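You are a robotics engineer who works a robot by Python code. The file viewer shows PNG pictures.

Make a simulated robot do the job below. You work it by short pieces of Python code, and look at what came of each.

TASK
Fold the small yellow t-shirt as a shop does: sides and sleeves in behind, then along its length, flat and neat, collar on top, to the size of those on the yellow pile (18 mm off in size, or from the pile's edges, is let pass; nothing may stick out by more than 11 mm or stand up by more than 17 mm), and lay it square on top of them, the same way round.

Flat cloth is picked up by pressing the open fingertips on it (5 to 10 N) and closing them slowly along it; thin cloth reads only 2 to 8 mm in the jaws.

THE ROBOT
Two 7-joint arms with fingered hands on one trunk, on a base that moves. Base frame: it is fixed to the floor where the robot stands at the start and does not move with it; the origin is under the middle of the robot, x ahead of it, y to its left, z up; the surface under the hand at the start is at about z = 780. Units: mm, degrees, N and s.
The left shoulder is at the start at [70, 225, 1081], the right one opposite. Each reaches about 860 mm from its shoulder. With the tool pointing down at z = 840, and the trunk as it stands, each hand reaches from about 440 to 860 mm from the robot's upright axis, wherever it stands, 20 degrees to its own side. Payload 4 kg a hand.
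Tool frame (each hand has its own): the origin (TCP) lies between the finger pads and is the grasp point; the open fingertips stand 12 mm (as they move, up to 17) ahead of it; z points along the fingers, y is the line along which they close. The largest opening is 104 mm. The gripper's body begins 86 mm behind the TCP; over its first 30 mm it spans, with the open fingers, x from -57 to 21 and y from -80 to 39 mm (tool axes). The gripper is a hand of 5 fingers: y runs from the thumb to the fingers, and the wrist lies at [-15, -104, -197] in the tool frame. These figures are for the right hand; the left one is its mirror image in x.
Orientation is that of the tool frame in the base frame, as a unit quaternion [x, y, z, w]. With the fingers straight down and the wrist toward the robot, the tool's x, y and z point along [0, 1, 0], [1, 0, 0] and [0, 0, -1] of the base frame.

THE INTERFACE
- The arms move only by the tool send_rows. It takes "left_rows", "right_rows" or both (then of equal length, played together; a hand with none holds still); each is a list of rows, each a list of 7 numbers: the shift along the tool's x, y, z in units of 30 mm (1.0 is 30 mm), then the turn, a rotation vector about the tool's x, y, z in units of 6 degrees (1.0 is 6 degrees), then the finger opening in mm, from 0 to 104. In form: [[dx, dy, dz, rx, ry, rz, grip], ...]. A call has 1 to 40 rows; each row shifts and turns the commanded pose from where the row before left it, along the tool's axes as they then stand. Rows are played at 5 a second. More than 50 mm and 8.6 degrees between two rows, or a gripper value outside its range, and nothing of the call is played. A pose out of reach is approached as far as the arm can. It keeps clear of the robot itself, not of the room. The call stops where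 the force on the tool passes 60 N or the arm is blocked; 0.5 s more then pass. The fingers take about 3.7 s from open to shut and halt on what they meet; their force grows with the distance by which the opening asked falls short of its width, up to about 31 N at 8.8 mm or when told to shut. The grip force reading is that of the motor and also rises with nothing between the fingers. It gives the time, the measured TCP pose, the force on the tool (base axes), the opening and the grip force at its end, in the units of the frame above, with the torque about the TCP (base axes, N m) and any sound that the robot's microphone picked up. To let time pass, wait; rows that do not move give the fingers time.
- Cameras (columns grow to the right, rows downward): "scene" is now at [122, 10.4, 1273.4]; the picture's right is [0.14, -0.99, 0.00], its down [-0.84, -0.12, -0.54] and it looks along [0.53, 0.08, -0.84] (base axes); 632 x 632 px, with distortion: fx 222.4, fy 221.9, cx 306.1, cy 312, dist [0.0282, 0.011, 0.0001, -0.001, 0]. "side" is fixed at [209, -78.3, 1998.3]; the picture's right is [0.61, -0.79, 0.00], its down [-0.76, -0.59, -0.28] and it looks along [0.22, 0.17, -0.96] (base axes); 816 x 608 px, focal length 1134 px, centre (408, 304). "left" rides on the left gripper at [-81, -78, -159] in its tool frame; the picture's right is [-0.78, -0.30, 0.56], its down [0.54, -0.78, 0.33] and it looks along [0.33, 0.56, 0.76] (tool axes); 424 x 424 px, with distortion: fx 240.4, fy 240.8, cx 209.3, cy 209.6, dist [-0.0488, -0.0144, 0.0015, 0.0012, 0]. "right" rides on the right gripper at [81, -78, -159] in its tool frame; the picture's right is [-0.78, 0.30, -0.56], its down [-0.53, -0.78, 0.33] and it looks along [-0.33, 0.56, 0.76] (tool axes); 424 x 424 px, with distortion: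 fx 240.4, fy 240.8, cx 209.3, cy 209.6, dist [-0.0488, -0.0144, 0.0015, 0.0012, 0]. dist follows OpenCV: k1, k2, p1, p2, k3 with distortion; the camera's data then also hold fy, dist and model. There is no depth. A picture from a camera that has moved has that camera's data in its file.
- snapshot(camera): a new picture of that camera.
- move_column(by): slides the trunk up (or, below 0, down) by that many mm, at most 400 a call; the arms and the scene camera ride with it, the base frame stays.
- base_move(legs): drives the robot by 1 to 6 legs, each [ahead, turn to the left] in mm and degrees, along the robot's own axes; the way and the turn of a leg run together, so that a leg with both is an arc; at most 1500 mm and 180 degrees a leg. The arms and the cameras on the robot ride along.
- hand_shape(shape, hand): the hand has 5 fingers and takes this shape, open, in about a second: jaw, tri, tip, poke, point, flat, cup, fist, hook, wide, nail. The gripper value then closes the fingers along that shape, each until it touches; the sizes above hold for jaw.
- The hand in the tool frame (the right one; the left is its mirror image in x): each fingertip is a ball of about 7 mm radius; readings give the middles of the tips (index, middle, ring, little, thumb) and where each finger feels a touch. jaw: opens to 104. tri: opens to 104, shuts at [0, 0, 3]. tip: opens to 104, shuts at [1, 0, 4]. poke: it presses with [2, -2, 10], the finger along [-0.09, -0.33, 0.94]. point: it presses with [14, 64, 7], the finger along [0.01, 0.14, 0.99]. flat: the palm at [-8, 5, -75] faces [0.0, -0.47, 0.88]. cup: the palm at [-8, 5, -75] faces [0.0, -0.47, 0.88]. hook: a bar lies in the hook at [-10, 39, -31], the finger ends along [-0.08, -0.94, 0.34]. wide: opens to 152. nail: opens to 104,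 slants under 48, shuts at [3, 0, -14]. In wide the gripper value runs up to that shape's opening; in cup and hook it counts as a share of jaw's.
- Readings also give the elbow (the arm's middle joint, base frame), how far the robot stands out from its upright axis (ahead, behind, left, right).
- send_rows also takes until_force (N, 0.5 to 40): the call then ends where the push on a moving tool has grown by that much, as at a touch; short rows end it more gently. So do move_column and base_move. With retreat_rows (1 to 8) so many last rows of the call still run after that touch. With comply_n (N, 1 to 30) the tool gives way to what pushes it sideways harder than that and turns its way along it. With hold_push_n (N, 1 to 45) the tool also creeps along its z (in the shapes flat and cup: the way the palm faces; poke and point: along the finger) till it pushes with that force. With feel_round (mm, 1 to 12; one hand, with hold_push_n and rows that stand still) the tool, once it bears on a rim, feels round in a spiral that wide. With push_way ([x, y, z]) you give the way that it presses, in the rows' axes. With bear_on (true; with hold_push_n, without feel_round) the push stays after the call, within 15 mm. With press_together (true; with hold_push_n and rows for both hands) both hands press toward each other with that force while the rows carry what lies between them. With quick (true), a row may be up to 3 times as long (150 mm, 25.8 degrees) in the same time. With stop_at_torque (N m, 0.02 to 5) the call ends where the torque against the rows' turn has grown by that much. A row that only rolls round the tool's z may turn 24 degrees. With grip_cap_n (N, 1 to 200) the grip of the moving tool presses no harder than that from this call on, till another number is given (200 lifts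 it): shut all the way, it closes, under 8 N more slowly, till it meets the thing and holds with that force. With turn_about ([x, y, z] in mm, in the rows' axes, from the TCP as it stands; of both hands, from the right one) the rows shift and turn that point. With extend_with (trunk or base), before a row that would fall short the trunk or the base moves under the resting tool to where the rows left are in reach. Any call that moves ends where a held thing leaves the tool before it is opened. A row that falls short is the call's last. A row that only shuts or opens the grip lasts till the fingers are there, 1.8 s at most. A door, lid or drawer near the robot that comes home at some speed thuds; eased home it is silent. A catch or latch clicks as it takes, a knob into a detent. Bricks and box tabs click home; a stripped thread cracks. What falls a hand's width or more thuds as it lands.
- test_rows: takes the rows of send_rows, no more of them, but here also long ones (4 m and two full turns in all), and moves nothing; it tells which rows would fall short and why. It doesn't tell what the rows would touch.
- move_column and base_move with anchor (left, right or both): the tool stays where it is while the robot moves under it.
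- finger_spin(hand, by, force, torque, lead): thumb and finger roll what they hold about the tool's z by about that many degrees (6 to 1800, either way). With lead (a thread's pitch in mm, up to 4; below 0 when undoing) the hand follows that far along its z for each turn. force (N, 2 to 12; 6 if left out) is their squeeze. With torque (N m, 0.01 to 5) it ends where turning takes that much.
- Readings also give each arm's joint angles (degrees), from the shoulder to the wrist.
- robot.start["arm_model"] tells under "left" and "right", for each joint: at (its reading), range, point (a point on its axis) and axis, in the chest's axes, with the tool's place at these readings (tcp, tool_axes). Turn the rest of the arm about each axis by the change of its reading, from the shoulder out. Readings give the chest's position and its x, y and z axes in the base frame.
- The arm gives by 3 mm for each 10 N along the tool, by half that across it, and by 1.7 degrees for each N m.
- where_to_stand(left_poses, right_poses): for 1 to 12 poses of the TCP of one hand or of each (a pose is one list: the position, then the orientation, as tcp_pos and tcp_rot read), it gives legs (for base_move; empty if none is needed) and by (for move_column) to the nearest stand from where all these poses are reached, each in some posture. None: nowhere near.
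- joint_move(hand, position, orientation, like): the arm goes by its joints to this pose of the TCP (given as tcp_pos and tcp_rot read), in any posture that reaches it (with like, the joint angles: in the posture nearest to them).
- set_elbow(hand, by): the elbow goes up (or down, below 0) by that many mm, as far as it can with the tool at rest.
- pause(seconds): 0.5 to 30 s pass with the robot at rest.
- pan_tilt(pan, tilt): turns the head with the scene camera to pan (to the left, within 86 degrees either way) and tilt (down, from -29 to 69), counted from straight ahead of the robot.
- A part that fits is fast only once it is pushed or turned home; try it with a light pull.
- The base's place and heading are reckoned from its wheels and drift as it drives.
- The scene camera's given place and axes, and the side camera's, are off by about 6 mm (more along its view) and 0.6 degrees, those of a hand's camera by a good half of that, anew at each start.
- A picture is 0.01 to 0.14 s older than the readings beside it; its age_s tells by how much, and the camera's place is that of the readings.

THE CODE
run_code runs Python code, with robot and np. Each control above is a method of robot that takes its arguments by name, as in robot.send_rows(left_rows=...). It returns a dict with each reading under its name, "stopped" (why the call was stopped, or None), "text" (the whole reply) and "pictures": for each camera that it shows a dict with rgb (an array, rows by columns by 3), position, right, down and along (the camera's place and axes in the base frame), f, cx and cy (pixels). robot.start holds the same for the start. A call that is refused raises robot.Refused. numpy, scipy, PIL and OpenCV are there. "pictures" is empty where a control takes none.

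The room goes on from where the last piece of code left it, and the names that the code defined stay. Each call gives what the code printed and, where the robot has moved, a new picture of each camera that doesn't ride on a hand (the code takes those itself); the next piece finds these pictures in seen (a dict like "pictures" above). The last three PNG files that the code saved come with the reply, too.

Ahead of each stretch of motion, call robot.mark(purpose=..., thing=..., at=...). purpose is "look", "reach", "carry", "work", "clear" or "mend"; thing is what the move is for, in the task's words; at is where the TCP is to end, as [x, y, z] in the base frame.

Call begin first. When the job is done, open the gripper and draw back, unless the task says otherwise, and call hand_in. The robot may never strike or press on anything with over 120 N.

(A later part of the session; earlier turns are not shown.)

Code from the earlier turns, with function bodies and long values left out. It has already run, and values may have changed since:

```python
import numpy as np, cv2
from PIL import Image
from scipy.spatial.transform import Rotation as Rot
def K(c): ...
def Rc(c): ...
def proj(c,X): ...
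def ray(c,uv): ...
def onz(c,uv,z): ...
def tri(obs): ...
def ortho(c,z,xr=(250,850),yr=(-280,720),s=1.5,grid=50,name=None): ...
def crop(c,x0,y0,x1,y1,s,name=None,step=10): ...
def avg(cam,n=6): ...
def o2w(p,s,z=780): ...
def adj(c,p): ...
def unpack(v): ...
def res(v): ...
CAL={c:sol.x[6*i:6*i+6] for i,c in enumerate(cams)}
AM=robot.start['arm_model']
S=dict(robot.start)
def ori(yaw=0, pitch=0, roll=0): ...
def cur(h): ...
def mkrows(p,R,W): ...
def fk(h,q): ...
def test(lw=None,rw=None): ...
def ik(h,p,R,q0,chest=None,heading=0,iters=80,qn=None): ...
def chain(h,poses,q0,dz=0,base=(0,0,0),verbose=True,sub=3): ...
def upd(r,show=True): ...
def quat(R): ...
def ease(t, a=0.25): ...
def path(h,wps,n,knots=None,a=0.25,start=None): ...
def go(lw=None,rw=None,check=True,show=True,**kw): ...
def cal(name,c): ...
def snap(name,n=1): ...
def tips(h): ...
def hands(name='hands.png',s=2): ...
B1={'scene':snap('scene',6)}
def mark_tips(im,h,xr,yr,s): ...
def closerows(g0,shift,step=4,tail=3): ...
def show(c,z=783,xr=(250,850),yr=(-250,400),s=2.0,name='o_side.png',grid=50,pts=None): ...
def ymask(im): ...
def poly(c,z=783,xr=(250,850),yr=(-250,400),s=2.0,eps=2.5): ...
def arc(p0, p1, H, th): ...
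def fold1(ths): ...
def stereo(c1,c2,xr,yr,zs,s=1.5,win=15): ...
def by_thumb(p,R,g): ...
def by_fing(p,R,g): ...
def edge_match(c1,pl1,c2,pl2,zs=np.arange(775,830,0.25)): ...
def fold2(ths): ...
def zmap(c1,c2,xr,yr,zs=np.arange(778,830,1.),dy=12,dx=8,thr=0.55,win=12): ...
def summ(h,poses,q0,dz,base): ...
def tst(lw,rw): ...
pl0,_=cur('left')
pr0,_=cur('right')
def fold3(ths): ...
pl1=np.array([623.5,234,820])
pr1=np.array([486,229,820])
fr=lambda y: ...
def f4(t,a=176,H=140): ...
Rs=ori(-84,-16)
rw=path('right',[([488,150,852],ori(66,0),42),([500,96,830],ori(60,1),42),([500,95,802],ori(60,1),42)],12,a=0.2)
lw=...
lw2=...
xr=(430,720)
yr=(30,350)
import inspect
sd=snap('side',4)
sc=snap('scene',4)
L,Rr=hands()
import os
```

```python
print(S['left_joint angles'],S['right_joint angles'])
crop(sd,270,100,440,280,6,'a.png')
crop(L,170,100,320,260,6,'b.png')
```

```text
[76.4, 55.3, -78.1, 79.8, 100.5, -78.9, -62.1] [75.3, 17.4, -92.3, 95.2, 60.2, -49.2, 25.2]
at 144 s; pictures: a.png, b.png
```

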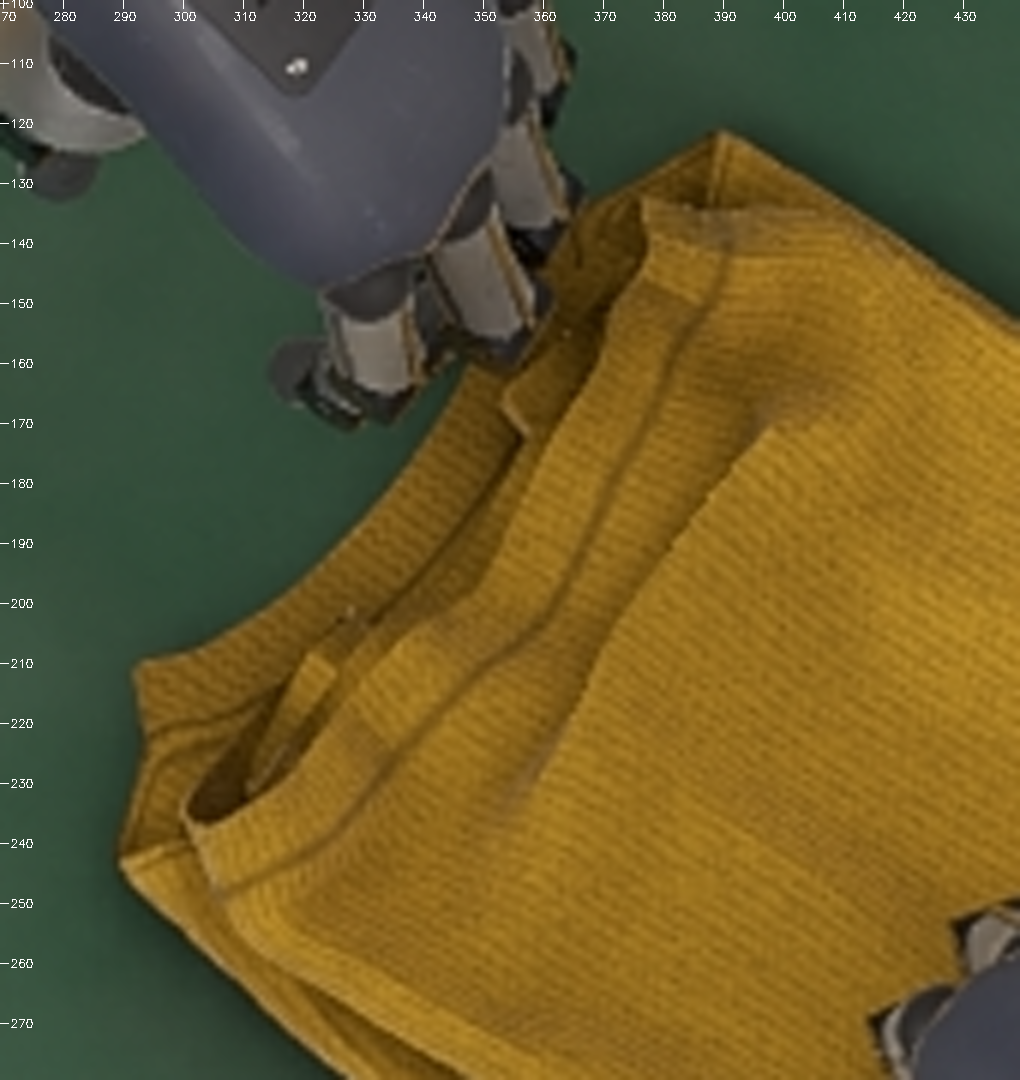

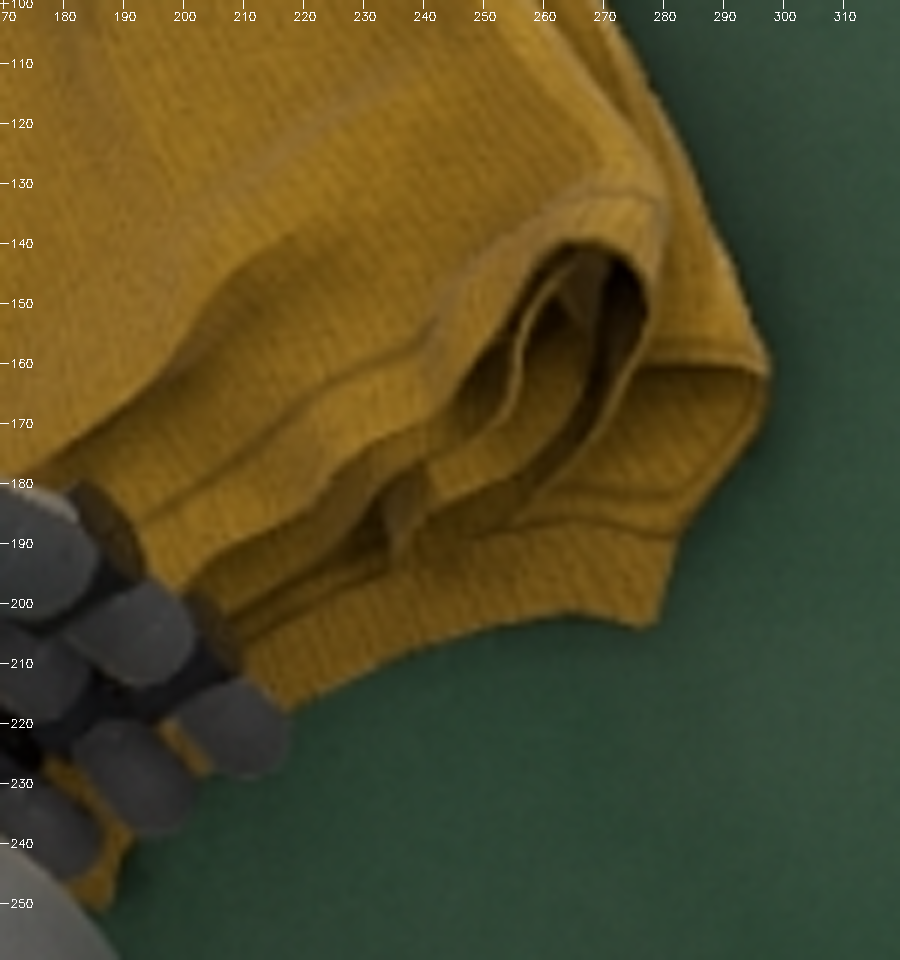

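```python
crop(Rr,120,50,290,170,7,'a.png')
for nm,us,ul in [('near shoulder',(289.3,242.7),(297.7,161.5)),('near collar tip',(291.7,210),(279,204)),('collar base',(293.5,221),(282.5,188.5)),('hem flap corner',(324.5,211),(235,193))]:
    print(nm,tri([(sd,us),(L,ul)]))
print(pl0,pl1,pr0,pr1)
```

```text
near shoulder (array([462.84878819, 282.97430867, 795.27343649]), [array([-0.1,  0. ]), array([-0.1,  0. ])])
near collar tip (array([496.06198594, 308.29539994, 786.98910056]), [array([-0.6,  0.5]), array([-1. ,  0.2])])
collar base (array([486.37854867, 297.27259006, 790.1812474 ]), [array([-0.5,  0.4]), array([-0.8,  0.2])])
hem flap corner (array([524.3607444 , 278.22978272, 787.06993051]), [array([ 2.7, -4. ]), array([ 4.8, -2.3])])
[ 636.  -145.4  794. ] [623.5 234.  820. ] [ 508.9 -157.2  793.9] [486 229 820]
at 144 s; pictures: a.png
```

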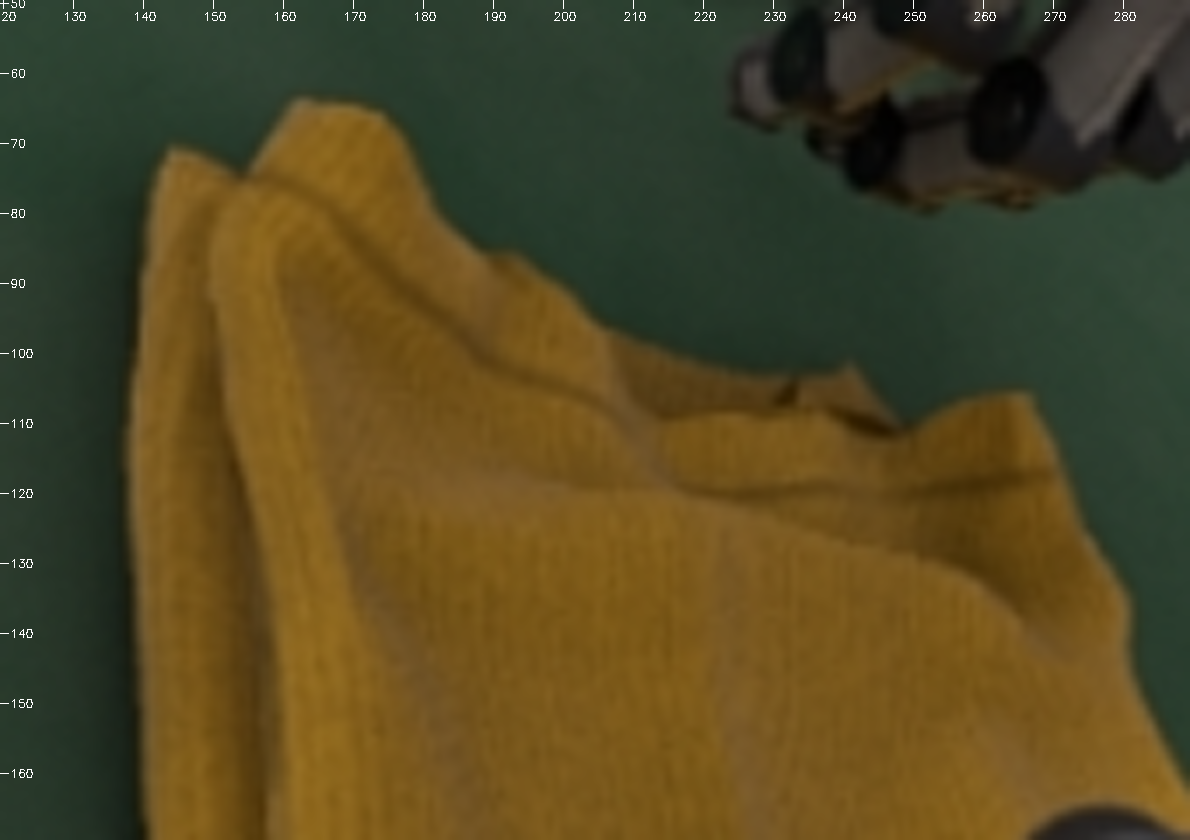

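```python
def segd(a0,a1,b0,b1):
    t=np.linspace(0,1,9)[:,None]; A=a0+(a1-a0)*t; B=b0+(b1-b0)*t
    return np.linalg.norm(A[:,None]-B[None],axis=2).min()
def caps(h,p,R,pts):
    m=1 if h=='right' else -1
    T=lambda v:np.array(p,float)+R@np.array([m*v[0],v[1],v[2]],float)
    return {'upper':(pts[1],pts[3],60),'fore':(pts[3],pts[5],48),'wrist':(pts[5],T([-15,-104,-197]),45),'hand':(T([-15,-90,-178]),T([-17,15,-50]),42),'fing':(T([-18,20,-30]),T([-15,5,-5]),32),'cam':(T([81,-78,-159]),T([60,-85,-170]),26)}
def clear(pl,Rl,ptl,pr,Rr_,ptr):
    A=caps('left',pl,Rl,ptl);B=caps('right',pr,Rr_,ptr)
    return min((round(segd(a[0],a[1],b[0],b[1])-a[2]-b[2]),i,j) for i,a in A.items() for j,b in B.items())
qL0=np.array(S['left_joint angles']);qR0=np.array(S['right_joint angles'])
qLn=np.array([80,45,-70,95,80,-80,20.]);qRn=np.array([80,35,-70,95,70,-75,50.])
def both(Lp,Rp,base,dz,ql=None,qr=None,v=True):
    ch=np.array([base[0],base[1],1081+dz])
    a=ik('left',Lp[0],Lp[1],qLn if ql is None else ql,ch,base[2],iters=40); b=ik('right',Rp[0],Rp[1],qRn if qr is None else qr,ch,base[2],iters=40)
    c=clear(Lp[0],Lp[1],a[3],Rp[0],Rp[1],b[3])
    if v: print(base,dz,'L',np.round(a[0]).astype(int),round(a[1]+3*a[2],1),'el',np.round(a[3][3]).astype(int),'R',np.round(b[0]).astype(int),round(b[1]+3*b[2],1),'el',np.round(b[3][3]).astype(int),c)
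    return a,b,c
def osp(h,yaw,pitch,sp): # splay about the closing axis, camera side outward
    return ori(yaw,pitch)@Rot.from_euler('y',sp*(1 if h=='right' else -1),degrees=True).as_matrix()
print(osp('right',0,0,15)@np.array([81,-78,-159]),osp('left',0,0,15)@np.array([-81,-78,-159]))
Gn=np.array([480,272,797.]);Gf=np.array([628,276,797.]);En=np.array([535,652,835.]);Ef=np.array([680,677,835.])
print('S1')
for b in [(0,400,-35),(30,470,-35),(30,470,-50),(30,550,-45),(50,470,-20),(50,400,-45)]:
    for dz in (30,130): both((Gf,osp('left',-90,3,15)),(Gn,osp('right',-90,3,15)),b,dz)
print('E1')
for b in [(0,450,30),(30,470,35),(30,470,50),(60,400,45),(60,470,20),(60,550,20)]:
    for dz in (30,130): both((En,osp('left',100,-40,15)),(Ef,osp('right',100,-40,15)),b,dz,ql=qLn+[0,0,0,0,0,0,80],qr=qRn-[0,0,0,0,0,0,40])
```

```text
[-78.          37.08776376 174.54654903] [-78.         -37.08776376 174.54654903]
S1
(0, 400, -35) 30 L [ 55  47 -54  70 103 -69 -42] 0.0 el [483 619 986] R [  72  -22  -98   70   43 -111  150] 0.1 el [ 242  131 1019] (22, 'cam', 'cam')
(0, 400, -35) 130 L [ 48  40 -53  58 102 -64 -54] 0.0 el [ 467  593 1044] R [  51  -23  -91   58   14 -105  140] 0.4 el [ 200  165 1023] (22, 'cam', 'cam')
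(30, 470, -35) 30 L [ 58  40 -58  71  98 -65 -34] 0.0 el [518 646 980] R [  77   -9 -101   86   47 -110  154] 0.1 el [ 256  125 1035] (22, 'cam', 'cam')
(30, 470, -35) 130 L [ 50  34 -57  59  98 -60 -46] 0.0 el [ 498  624 1039] R [  54   -9  -93   75   19 -108  143] 0.0 el [ 212  154 1021] (22, 'cam', 'cam')
(30, 470, -50) 30 L [ 49  67 -57  86 109 -54 -33] 0.0 el [ 549  662 1022] R [  61  -23  -90   74   22 -110  132] 7.0 el [182 168 969] (22, 'cam', 'cam')
(30, 470, -50) 130 L [ 37  58 -51  75 107 -50 -44] 0.0 el [ 534  641 1067] R [  46  -23  -90   64    6 -100  129] 8.5 el [ 152  203 1006] (22, 'cam', 'cam')
(30, 550, -45) 30 L [ 57  44 -57  71  98 -61 -29] 0.0 el [544 662 986] R [  72   -9  -95   81   35 -105  138] 0.0 el [ 188  176 1011] (22, 'cam', 'cam')
(30, 550, -45) 130 L [ 49  37 -55  58  98 -55 -42] 0.0 el [ 522  641 1043] R [ 55 -10 -92  70  16 -98 132] 0.0 el [ 162  212 1026] (22, 'cam', 'cam')
(50, 470, -20) 30 L [ 64  16 -62  56  95 -68 -39] 0.0 el [494 628 979] R [  81    8 -105  104   56 -113  171] 0.1 el [ 334   96 1057] (22, 'cam', 'cam')
(50, 470, -20) 130 L [ 58  10 -61  41  94 -64 -53] 0.1 el [ 472  597 1045] R [  56    9  -94   94   27 -115  157] 0.1 el [ 282  109 1026] (22, 'cam', 'cam')
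(50, 400, -45) 30 L [ 48  71 -61  93 113 -52 -36] 0.0 el [ 545  657 1037] R [  63  -23  -95   81   30 -115  145] 18.6 el [231 109 976] (22, 'cam', 'cam')
(50, 400, -45) 130 L [ 34  62 -54  82 110 -49 -46] 0.0 el [ 534  637 1079] R [  40  -23  -90   69    1 -108  134] 12.8 el [180 160 986] (22, 'cam', 'cam')
E1
(0, 450, 30) 30 L [ 74   8 -79  79  65 -86 148] 0.0 el [ 211  859 1023] R [ 84  -4 -77   7  79 -85 -50] 65.7 el [ 434  492 1084] (21, 'cam', 'cam')
(0, 450, 30) 130 L [ 63   6 -79  72  55 -79 144] 0.0 el [ 197  839 1063] R [ 76  -4 -71   7  72 -75 -51] 79.0 el [ 428  487 1136] (21, 'cam', 'cam')
(30, 470, 35) 30 L [ 73   3 -80  82  64 -87 151] 0.0 el [ 221  872 1018] R [ 84   1 -75   8  78 -94 -49] 17.8 el [ 477  526 1079] (21, 'cam', 'cam')
(30, 470, 35) 130 L [ 61   1 -80  75  52 -81 146] 0.0 el [ 204  850 1054] R [ 75   1 -73   7  76 -82 -50] 32.3 el [ 471  521 1131] (21, 'cam', 'cam')
(30, 470, 50) 30 L [ 77 -18 -86  64  69 -81 140] 0.1 el [ 187  822 1042] R [ 79  36 -79  46  88 -97 -32] 0.0 el [ 561  473 1064] (21, 'cam', 'cam')
(30, 470, 50) 130 L [ 64 -19 -88  55  59 -74 136] 0.1 el [ 178  796 1080] R [ 69  30 -74  34  82 -89 -39] 0.1 el [ 539  498 1113] (21, 'cam', 'cam')
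(60, 400, 45) 30 L [ 75   1 -82  78  68 -84 140] 0.0 el [ 188  823 1029] R [ 83   6 -71   9  76 -96 -43] 3.2 el [ 512  511 1076] (21, 'cam', 'cam')
(60, 400, 45) 130 L [ 64  -1 -84  71  58 -77 136] 0.0 el [ 178  800 1068] R [ 74   5 -72   7  77 -84 -45] 18.3 el [ 503  508 1129] (21, 'cam', 'cam')
(60, 470, 20) 30 L [ 66  25 -72 105  60 -94 163] 0.0 el [271 917 990] R [ 84 -16 -78   7  80 -88 -48] 50.1 el [ 456  493 1083] (21, 'cam', 'cam')
(60, 470, 20) 130 L [ 51  23 -70  99  46 -89 156] 0.0 el [ 240  894 1019] R [ 75 -16 -77   7  75 -77 -49] 63.7 el [ 450  488 1135] (21, 'cam', 'cam')
(60, 550, 20) 30 L [  63   13  -71  102   55 -100  169] 0.1 el [305 936 967] R [ 83 -11 -74   8  76 -95 -52] 8.7 el [ 475  546 1078] (21, 'cam', 'cam')
(60, 550, 20) 130 L [ 47  11 -69  96  39 -94 160] 0.0 el [264 913 995] R [ 74 -10 -76   7  74 -84 -53] 23.6 el [ 468  543 1129] (21, 'cam', 'cam')
at 144 s; pictures: none, as the robot has not moved
```

```python
import itertools
def pair(M,psi,pitch,sp=15,w=142):
    u=np.array([-np.sin(np.radians(psi)),np.cos(np.radians(psi)),0]); M=np.array(M,float)
    return (M+u*w/2,osp('left',psi,pitch,sp)),(M-u*w/2,osp('right',psi,pitch,sp))
def margin(h,q):
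    rg=np.array(AM[h]['range'],float); return np.minimum(q-rg[:,0],rg[:,1]-q)
lay=[((628,440,1075),100,-12),((615,520,990),100,-28),((590,662,832),100,-42)]
res=[]
for bx,by,hd,dz in itertools.product((40,80),(380,430,480,530),(20,30,40,50),(30,110)):
    worst=99;err=0;ymax=0;cl=99;ql=qLn+[0,0,0,0,0,0,100];qr=qRn-[0,0,0,0,0,0,60]
    for M,psi,pt in lay:
        a,b,c=both(*pair(M,psi,pt),(bx,by,hd),dz,ql,qr,v=False); ql,qr=a[0],b[0]
        err=max(err,a[1]+3*a[2],b[1]+3*b[2]); worst=min(worst,margin('left',ql).min(),margin('right',qr).min()); ymax=max(ymax,a[3][3][1]); cl=min(cl,c[0])
    res.append((round(err,1),-round(worst),bx,by,hd,dz,round(ymax),cl))
for r_ in sorted(res,key=lambda r:(max(r[0],1),r[1]))[:16]: print(r_)
```

```text
(np.float64(28.2), 0, 80, 480, 20, 30, 817, 16)
(np.float64(31.6), 0, 80, 480, 20, 110, 908, 16)
(np.float64(39.0), 0, 80, 430, 30, 30, 907, 16)
(np.float64(39.3), 0, 80, 430, 30, 110, 889, 16)
(np.float64(45.9), 0, 80, 380, 30, 30, 880, 16)
(np.float64(46.7), 0, 40, 480, 20, 30, 935, 0)
(np.float64(50.0), 0, 80, 430, 20, 30, 920, 16)
(np.float64(51.3), 0, 80, 380, 40, 30, 853, 16)
(np.float64(53.2), 0, 80, 380, 40, 110, 846, 16)
(np.float64(56.0), 0, 40, 430, 30, 110, 882, 16)
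(np.float64(56.2), 0, 80, 380, 30, 110, 872, 16)
(np.float64(57.0), 0, 40, 480, 20, 110, 902, 7)
(np.float64(58.0), 0, 40, 430, 30, 30, 890, 16)
(np.float64(60.2), 0, 80, 430, 20, 110, 919, 16)
(np.float64(67.4), 0, 80, 530, 20, 30, 799, 16)
(np.float64(69.3), 0, 40, 380, 30, 30, 863, 16)
at 144 s; pictures: none, as the robot has not moved
```

```python
def pair2(M,psi,pL,pR,w=142,dl=0,dr=0):
    u=np.array([-np.sin(np.radians(psi)),np.cos(np.radians(psi)),0]); M=np.array(M,float)
    return (M+u*w/2,ori(psi+dl,pL)),(M-u*w/2,ori(psi+180+dr,pR))
seq=[((540,188,797),-80,-8,8),((560,280,960),-80,0,0),((620,430,1075),-80,5,-8),((615,520,990),-80,22,-22),((590,662,832),-80,42,-38)]
res=[]
for bx,by,hd,dz in itertools.product((20,60),(400,440,480,520),(-10,0,10),(30,100)):
    worst=99;err=0;ymax=0;cl=99;ql=qL0;qr=qR0
    for M,psi,a1,a2 in seq:
        a,b,c=both(*pair2(M,psi,a1,a2),(bx,by,hd),dz,ql,qr,v=False); ql,qr=a[0],b[0]
        err=max(err,a[1]+3*a[2],b[1]+3*b[2]); worst=min(worst,margin('left',ql).min(),margin('right',qr).min()); ymax=max(ymax,a[3][3][1]); cl=min(cl,c[0])
    res.append((round(float(err),1),-round(worst),bx,by,hd,dz,round(ymax),cl))
res=sorted(res,key=lambda r:(max(r[0],1),r[1]))
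for r_ in res[:14]: print(r_)
b_=res[0]; ql=qL0;qr=qR0
for M,psi,a1,a2 in seq:
    a,b,c=both(*pair2(M,psi,a1,a2),b_[2:5],b_[5],ql,qr); ql,qr=a[0],b[0]
```

```text
(20.6, 0, 60, 520, -10, 30, 945, 55)
(24.1, 0, 60, 520, -10, 100, 921, 55)
(25.2, 0, 60, 400, 10, 30, 788, 55)
(28.9, 0, 60, 480, 0, 30, 894, 55)
(29.8, 0, 60, 440, 0, 30, 860, 55)
(34.2, 0, 60, 440, 0, 100, 837, 55)
(35.0, 0, 20, 520, -10, 30, 918, 55)
(35.9, 0, 60, 400, 10, 100, 780, 34)
(40.8, 0, 60, 480, 0, 100, 866, 55)
(41.9, 0, 20, 440, 0, 30, 826, 55)
(43.7, 0, 20, 520, -10, 100, 890, 55)
(47.2, 0, 20, 440, 0, 100, 802, 44)
(49.6, 0, 20, 400, 10, 30, 758, 42)
(51.3, 0, 20, 480, 0, 30, 862, 55)
(60, 520, -10) 30 L [ 78 -23 -90  25  94 -54 -27] 7.1 el [ 428  534 1051] R [ 58  58 -67  85 119 -82 -91] 0.0 el [ 205   -9 1017] (58, 'cam', 'hand')
(60, 520, -10) 30 L [ 91   4 -83  63  96 -61 -13] 0.0 el [ 494  676 1120] R [ 80  50 -68  98 118 -87 -61] 0.0 el [ 267    9 1079] (58, 'cam', 'hand')
(60, 520, -10) 30 L [ 96  22 -72  65 106 -73 -27] 0.0 el [ 491  782 1153] R [101  21 -75  78 118 -91 -46] 0.0 el [ 377  136 1175] (55, 'cam', 'hand')
(60, 520, -10) 30 L [ 74  44 -61  84 112 -58 -41] 0.0 el [ 444  901 1053] R [101   5 -87  77 109 -84 -37] 0.0 el [ 408  222 1175] (58, 'cam', 'hand')
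(60, 520, -10) 30 L [ 30  49 -26  74 132 -66 -86] 0.0 el [334 945 924] R [ 81 -23 -90  59  80 -86 -28] 20.6 el [ 403  381 1065] (58, 'hand', 'hand')
at 144 s; pictures: none, as the robot has not moved
```

```python
def ev(seq,base,dz,v=False):
    worst=99;err=0;ymax=0;cl=99;ql=qL0;qr=qR0
    for M,psi,a1,a2 in seq:
        a,b,c=both(*pair2(M,psi,a1,a2),base,dz,ql,qr,v=v); ql,qr=a[0],b[0]
        err=max(err,a[1]+3*a[2],b[1]+3*b[2]); worst=min(worst,margin('left',ql).min(),margin('right',qr).min()); ymax=max(ymax,a[3][3][1]); cl=min(cl,c[0])
    return (round(float(err),1),-round(worst),base,dz,round(ymax),cl)
layseq=[((626,440,1075),-80,5,-8),((615,520,990),-80,22,-22),((590,662,832),-80,42,-40)]
res=[ev(layseq,(bx,by,hd),dz) for bx,by,hd,dz in itertools.product((20,60),(400,440,480,520,560),(0,10,20),(30,100))]
res=sorted(res,key=lambda r:(max(r[0],1),r[1]))
for r_ in res[:14]: print(r_)
ev(layseq,res[0][2],res[0][3],True)
```

```text
(0.0, -15, (60, 560, 0), 30, 950, 55)
(0.0, -14, (60, 560, 0), 100, 925, 55)
(0.1, -13, (60, 480, 10), 100, 827, 55)
(0.2, -12, (60, 480, 10), 30, 866, 55)
(0.6, -10, (20, 560, 0), 100, 889, 55)
(0.1, -9, (60, 520, 10), 100, 864, 55)
(0.0, -8, (60, 520, 0), 30, 923, 55)
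(0.1, -6, (60, 440, 10), 30, 831, 55)
(0.1, -6, (60, 520, 0), 100, 898, 55)
(0.9, -4, (20, 520, 0), 30, 891, 55)
(0.1, -3, (20, 520, 0), 100, 858, 55)
(2.7, -2, (60, 520, 10), 30, 896, 55)
(3.2, 0, (60, 480, 0), 30, 894, 55)
(3.4, 0, (60, 560, 10), 100, 899, 55)
(60, 560, 0) 30 L [ 99  -2 -72  39 107 -75 -38] 0.0 el [ 454  753 1168] R [ 97  38 -69  88 116 -95 -42] 0.0 el [ 399  146 1150] (55, 'cam', 'hand')
(60, 560, 0) 30 L [ 78  22 -63  70 108 -59 -43] 0.0 el [ 437  892 1053] R [ 98  25 -83  93 106 -87 -31] 0.0 el [ 433  212 1156] (58, 'cam', 'hand')
(60, 560, 0) 30 L [ 43  32 -37  67 123 -66 -83] 0.0 el [335 950 911] R [ 88  -8 -99  72  90 -84 -20] 0.0 el [ 454  400 1098] (58, 'hand', 'hand')
at 144 s; pictures: none, as the robot has not moved
```

```python
lw=path('left',[((553,290,868),ori(-95,-10),70),((557,180,838),ori(-115,1),104)],16,knots=[0,0.4,1])
rw=path('right',[((500,88,850),ori(62,1),42),((510,-90,925),ori(90,4),42)],16,knots=[0,0.3,1])
tst(lw,rw)
robot.mark(purpose='reach',thing='yellow t-shirt',at=[557,180,800])
r=go(lw,rw)
sd=snap('side',4); show(sd,805,(380,780),(-50,450),s=2.0,name='a.png'); L,Rr=hands()
print(tips('left'))
```

```text
every row is in reach
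t 147.8 stopped: None chest [0.1, -0.1, 1111.5]
   left [556.7, 179.0, 837.4] [0.3, 0.1, 1.1] 96.4 0.0 [73.2, 36.6, -74.0, 67.9, 113.3, -87.4, -86.3]
   right [510.4, -90.9, 922.1] [-0.6, 1.4, 0.1] 40.8 0.1 [79.3, 43.6, -75.3, 96.8, 109.5, -66.0, -42.3]
[[525.64378711 129.09900152 835.47594407]
 [541.74886497 120.80701239 834.28876963]
 [557.41443526 113.94039099 838.88217993]
 [572.13176379 112.85659425 856.58855238]
 [581.89680782 232.19007672 834.41393001]]
at 149 s; pictures: scene, side, a.png, hands.png
```

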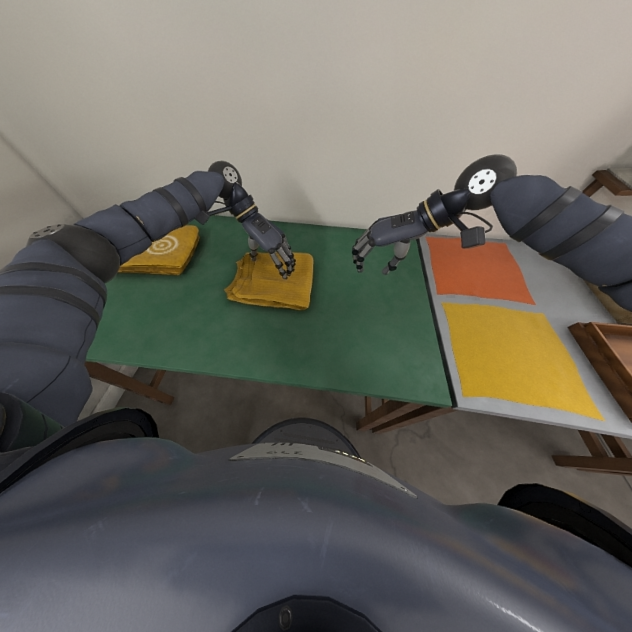

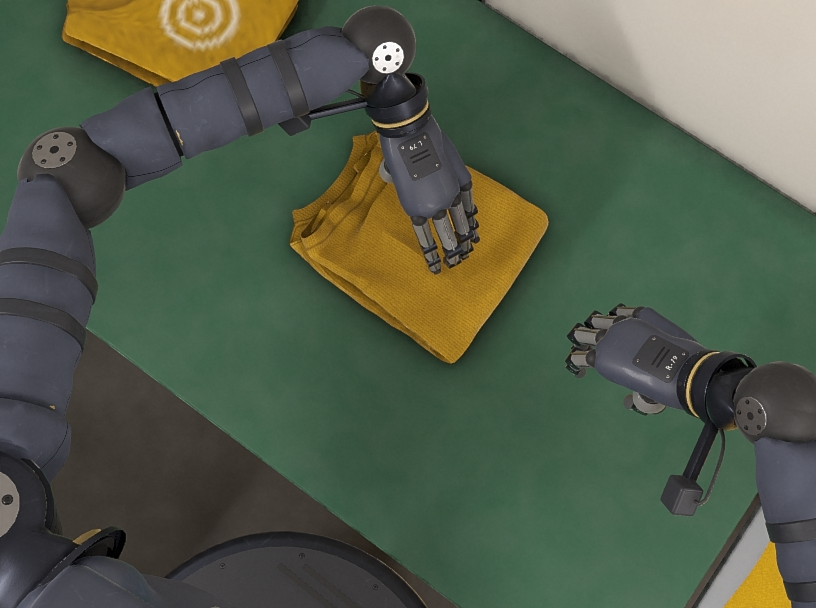

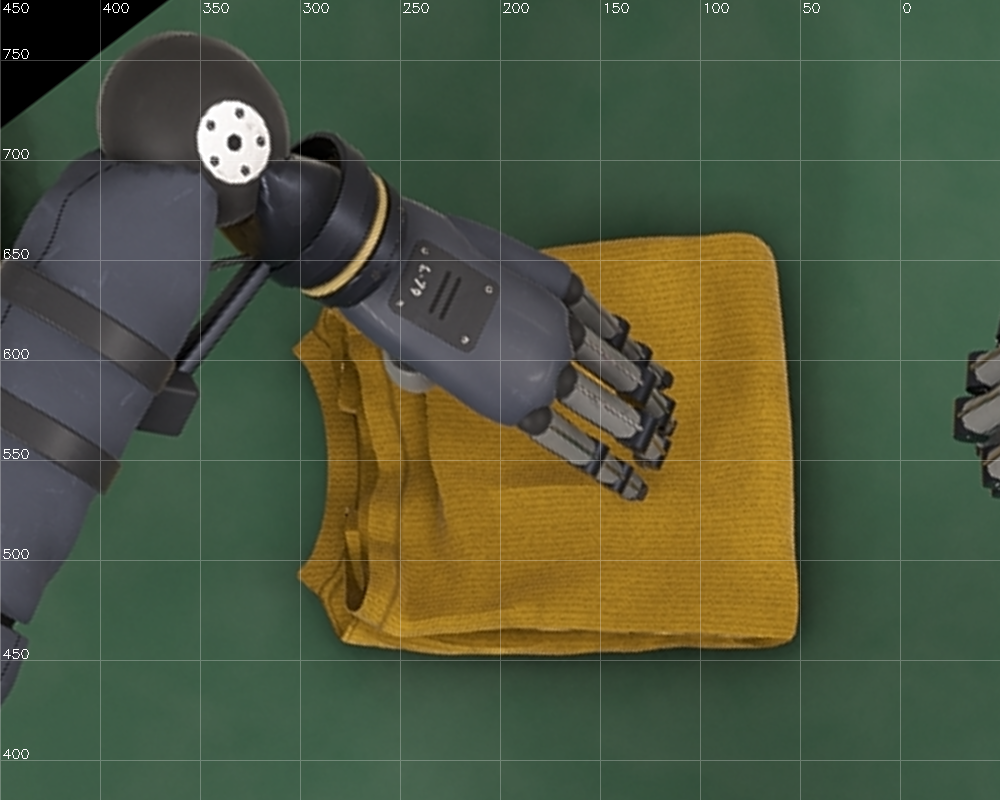

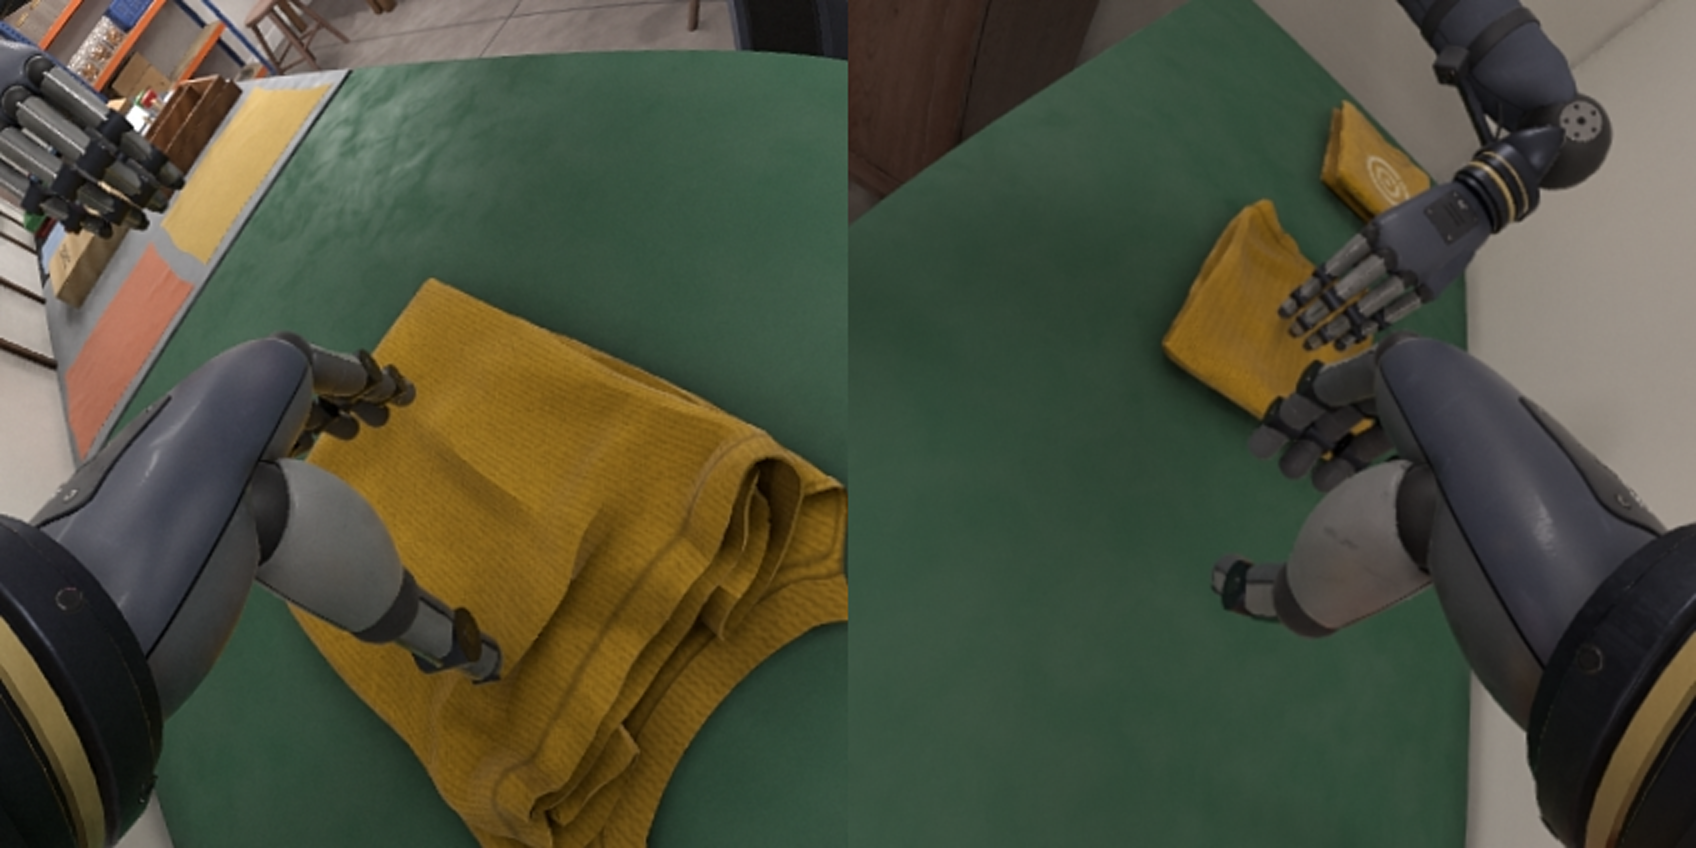

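```python
lw=path('left',[((556,172,810),ori(-115,1),104)],4,a=0)+[((556,172,z),ori(-115,1),104) for z in (806,803,800.5,798.5,797)]
r=go(lw,None,until_force=5)
print(tips('left')); print(r['text'][:1500])
```

```text
t 153.5 stopped: stopped in row 9 (left hand): the force on the tool changed by as much as was asked; the commanded pose now lies on the row's line, as far along as the tool got chest [0.2, -0.0, 1110.9]
   left [556.5, 172.4, 801.1] [-1.1, -0.3, 2.5] 95.0 0.1 [70.7, 35.1, -75.8, 66.0, 112.7, -84.2, -88.8]
   right [510.4, -90.8, 922.2] [-0.5, 1.3, 0.0] 40.8 0.0 [79.4, 43.5, -75.3, 96.8, 109.5, -66.1, -42.1]
[[526.36375264 121.63174078 799.28328568]
 [541.54886497 114.20701239 797.98876963]
 [557.21443526 107.34039099 802.58217993]
 [571.93176379 106.25659425 820.28855238]
 [581.47324923 225.82068213 798.91195426]]
clock: 153.5
left_tcp_pos: [556.5, 172.4, 801.1]
left_tcp_rot: [0.976, -0.216, -0.002, 0.009]
left_contact_force: [-1.1, -0.3, 2.5]
left_ft_torque: [0.13, -0.25, -0.01]
left_opening: 95.0
left_finger_force: 0.1
left_shape: jaw
left_fingertips: [[-5.9, 58.7, 2.9], [11.0, 59.0, 4.2], [28.1, 58.7, -0.4], [41.9, 53.8, -18.2], [0.1, -59.0, 1.1]]
left_joint angles: [70.7, 35.1, -75.8, 66.0, 112.7, -84.2, -88.8]
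left_elbow: [337.0, 399.0, 1023.0]
right_tcp_pos: [510.4, -90.8, 922.2]
right_tcp_rot: [-0.001, 0.999, 0.036, 0.002]
right_contact_force: [-0.5, 1.3, 0.0]
right_ft_torque: [-0.04, -0.11, -0.09]
right_opening: 40.8
right_finger_force: 0.0
right_shape: jaw
right_fingertips: [[5.8, 28.2, 5.0], [-11.4, 28.2, 3.8], [-26.5, 28.5, 0.0], [-43.0, 30.6, -11.7], [0.2, -28.3, 3.0]]
right_joint angles: [79.4, 43.5, -75.3, 96.8, 109.5, -66.1, -42.1]
right_elbow: [319.0, -438.0, 1070.0]
left joints allow a turn about the tool's z of: [90.0, -240.0]
trunk travel left (down, up): [-606.0, 334.0]
robot x, y, heading: [-0.2, -0.4, -0.2]
stands out: [670.0, 270.0, 470.0, 510.0]
chest position: [0.2, -0.0, 1110.9]
chest axes: [[1.0, 0.0, -0.0001], [0.0, 1.0, 0.0], [0.0001, 0.0, 1.0]]
head pan, tilt: [8.2, 57.6]
stopped in row 9 (left hand): the force on the tool changed by as much as was asked; the commanded pose now lies on the row's line, as far along as the tool got
at 154 s; pictures: scene, side
```

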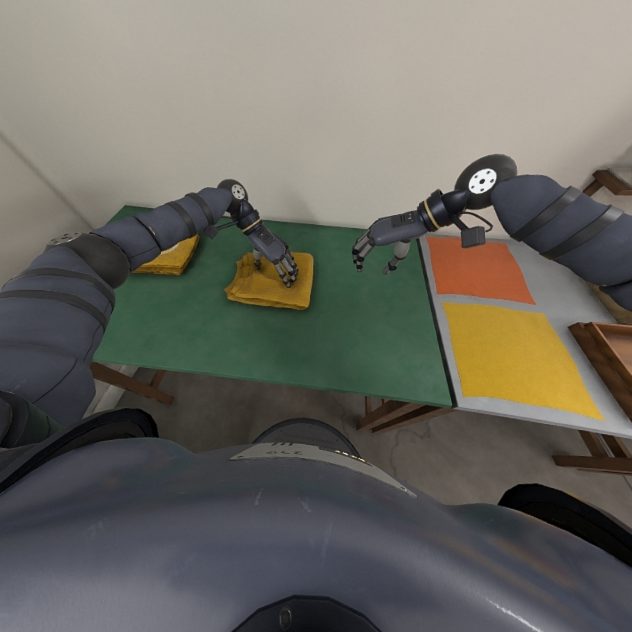

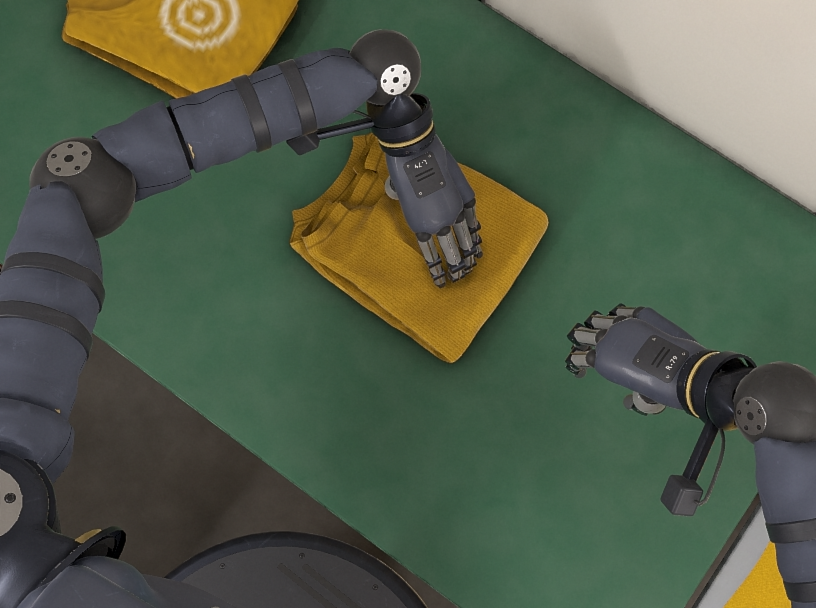

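```python
def spin(y0,y1,n,z=799.0,pt=-1.5):
    out=[]
    for yw in np.linspace(y0,y1,n+1)[1:]:
        k=(yw+115)/160
        out.append((np.array([556.5+4*k,172.4+62*k,z]),ori(yw,pt),104))
    return out
lw=[(np.array([556.5,172.4,799.6]),ori(-115,-1),104),(np.array([556.5,172.4,799]),ori(-115,-1.5),104)]+spin(-115,-113,1)+spin(-113,-75,8)
robot.mark(purpose='work',thing='yellow t-shirt',at=[560,234,799])
tst(lw+spin(-75,45,24),None)
r=go(lw,None)
sd=snap('side',4); show(sd,805,(380,780),(-50,450),s=2.0,name='a.png'); L,Rr=hands()
print(tips('left'),S['left_ft_torque'])
```

```text
every row is in reach
t 156.3 stopped: None chest [-0.4, -0.1, 1110.9]
   left [557.1, 187.3, 800.9] [0.0, -2.0, 4.3] 100.7 0.0 [68.1, 48.5, -76.9, 86.7, 101.1, -58.5, -46.3]
   right [510.0, -90.9, 922.4] [-0.5, 1.4, 0.2] 40.8 0.0 [79.4, 43.5, -75.3, 96.8, 109.5, -66.1, -42.1]
[[563.03538008 139.12580435 795.02563734]
 [582.46773727 134.80003618 795.90383097]
 [599.17972792 137.65710859 800.31705038]
 [611.65021214 144.73585593 818.21756321]
 [542.2536909  245.45889554 800.17200611]] [-0.07, 0.08, -0.16]
at 156 s; pictures: scene, side, a.png, hands.png
```

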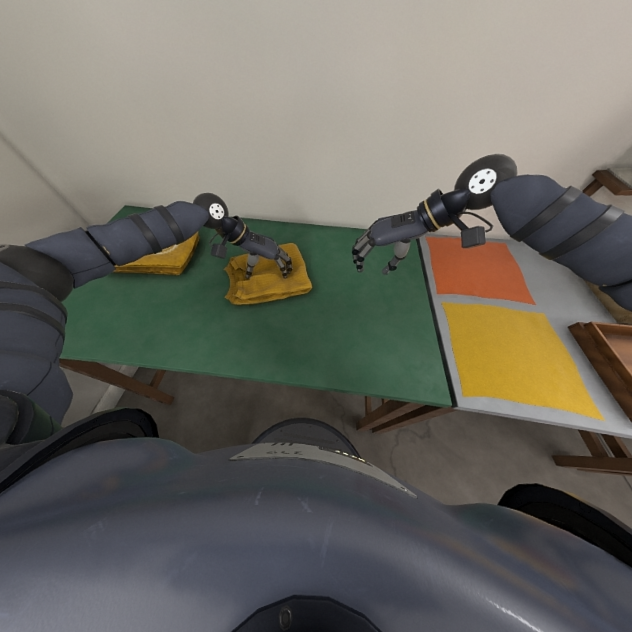

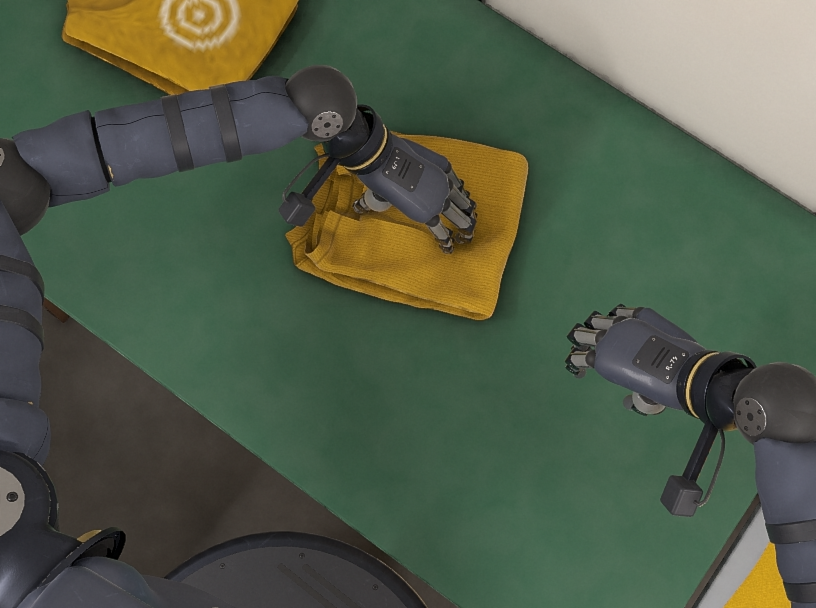

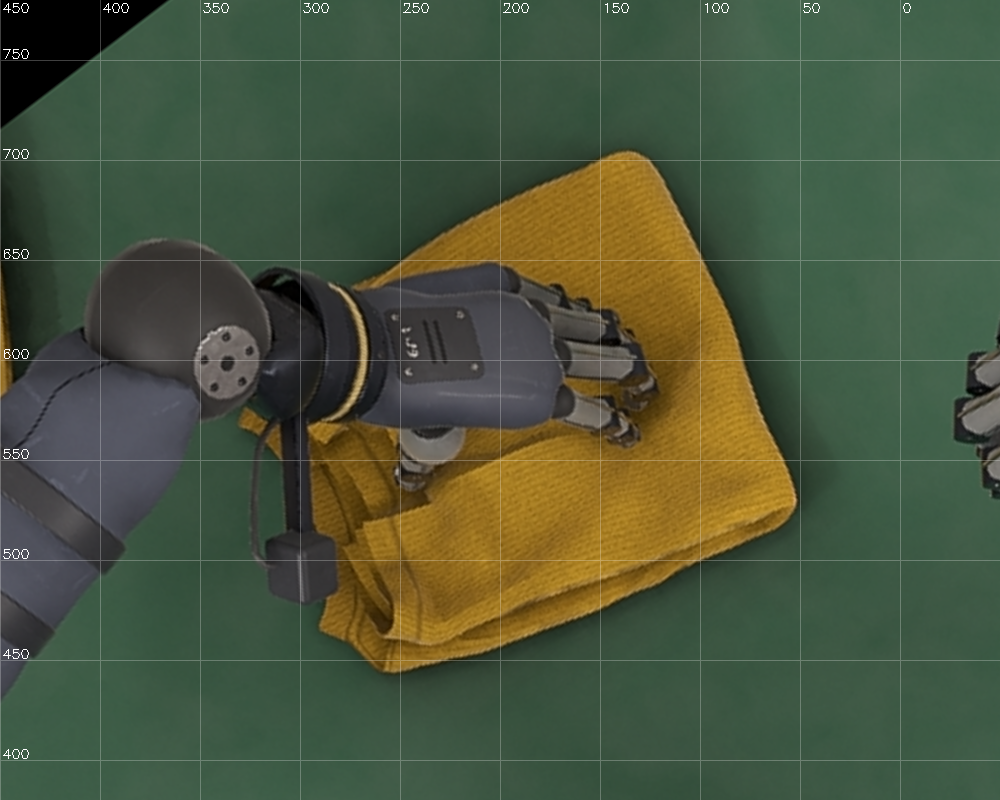

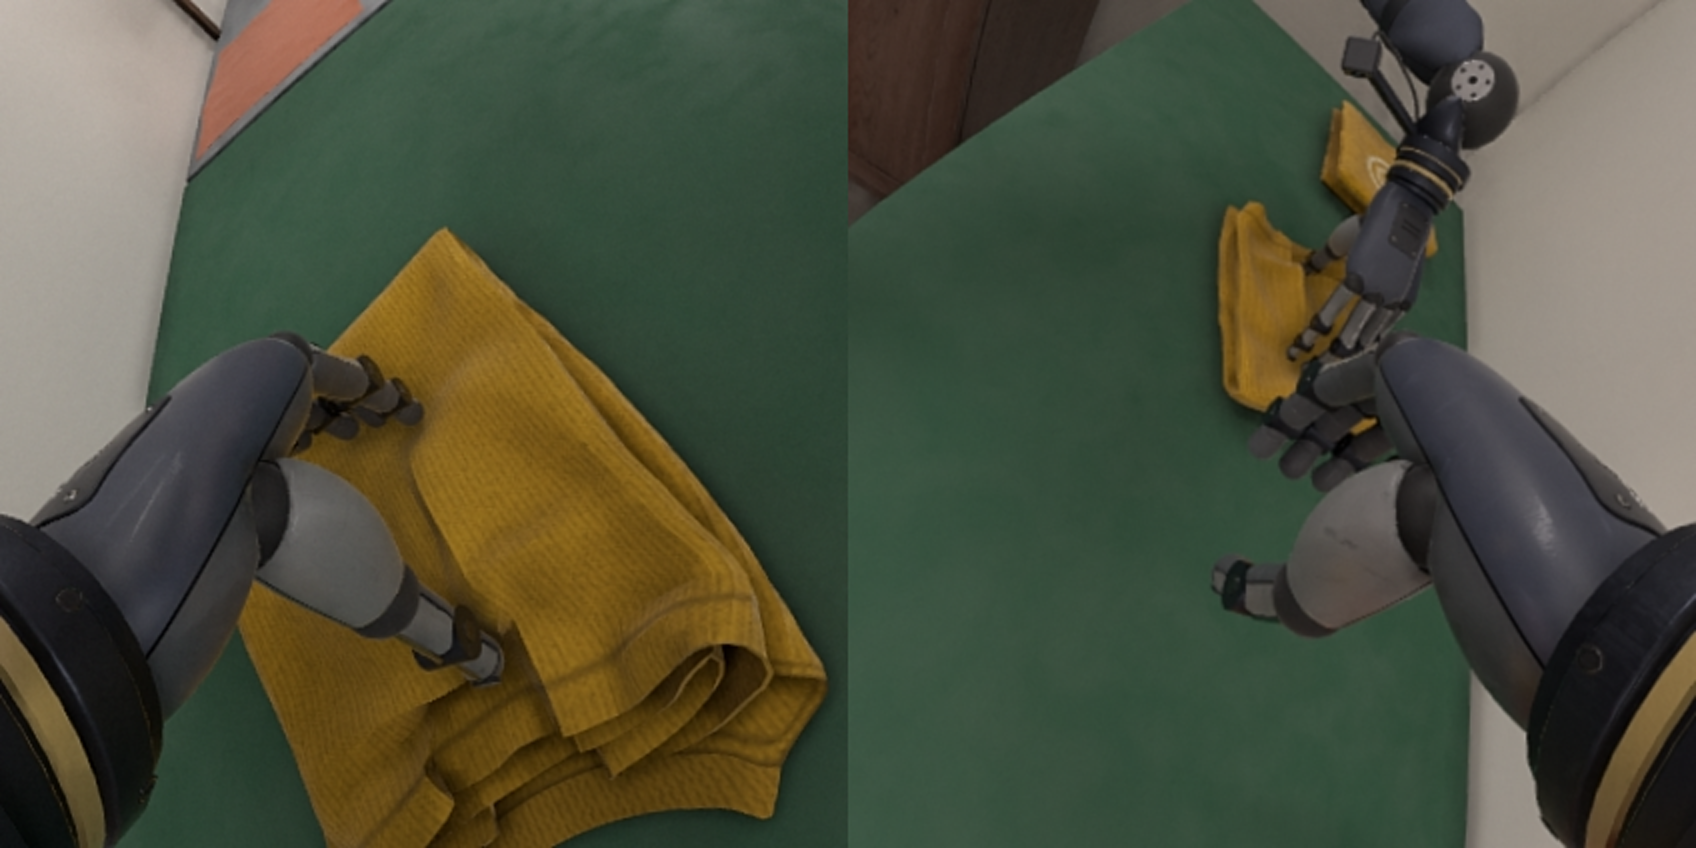

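```python
sc=snap('scene',6)
crop(sc,205,225,335,320,9,'a.png')
show(L,800,(420,720),(30,360),s=3.0,name='b.png')
crop(L,120,230,424,424,4,'p1.png')
```

```text
at 156 s; pictures: a.png, b.png, p1.png
```

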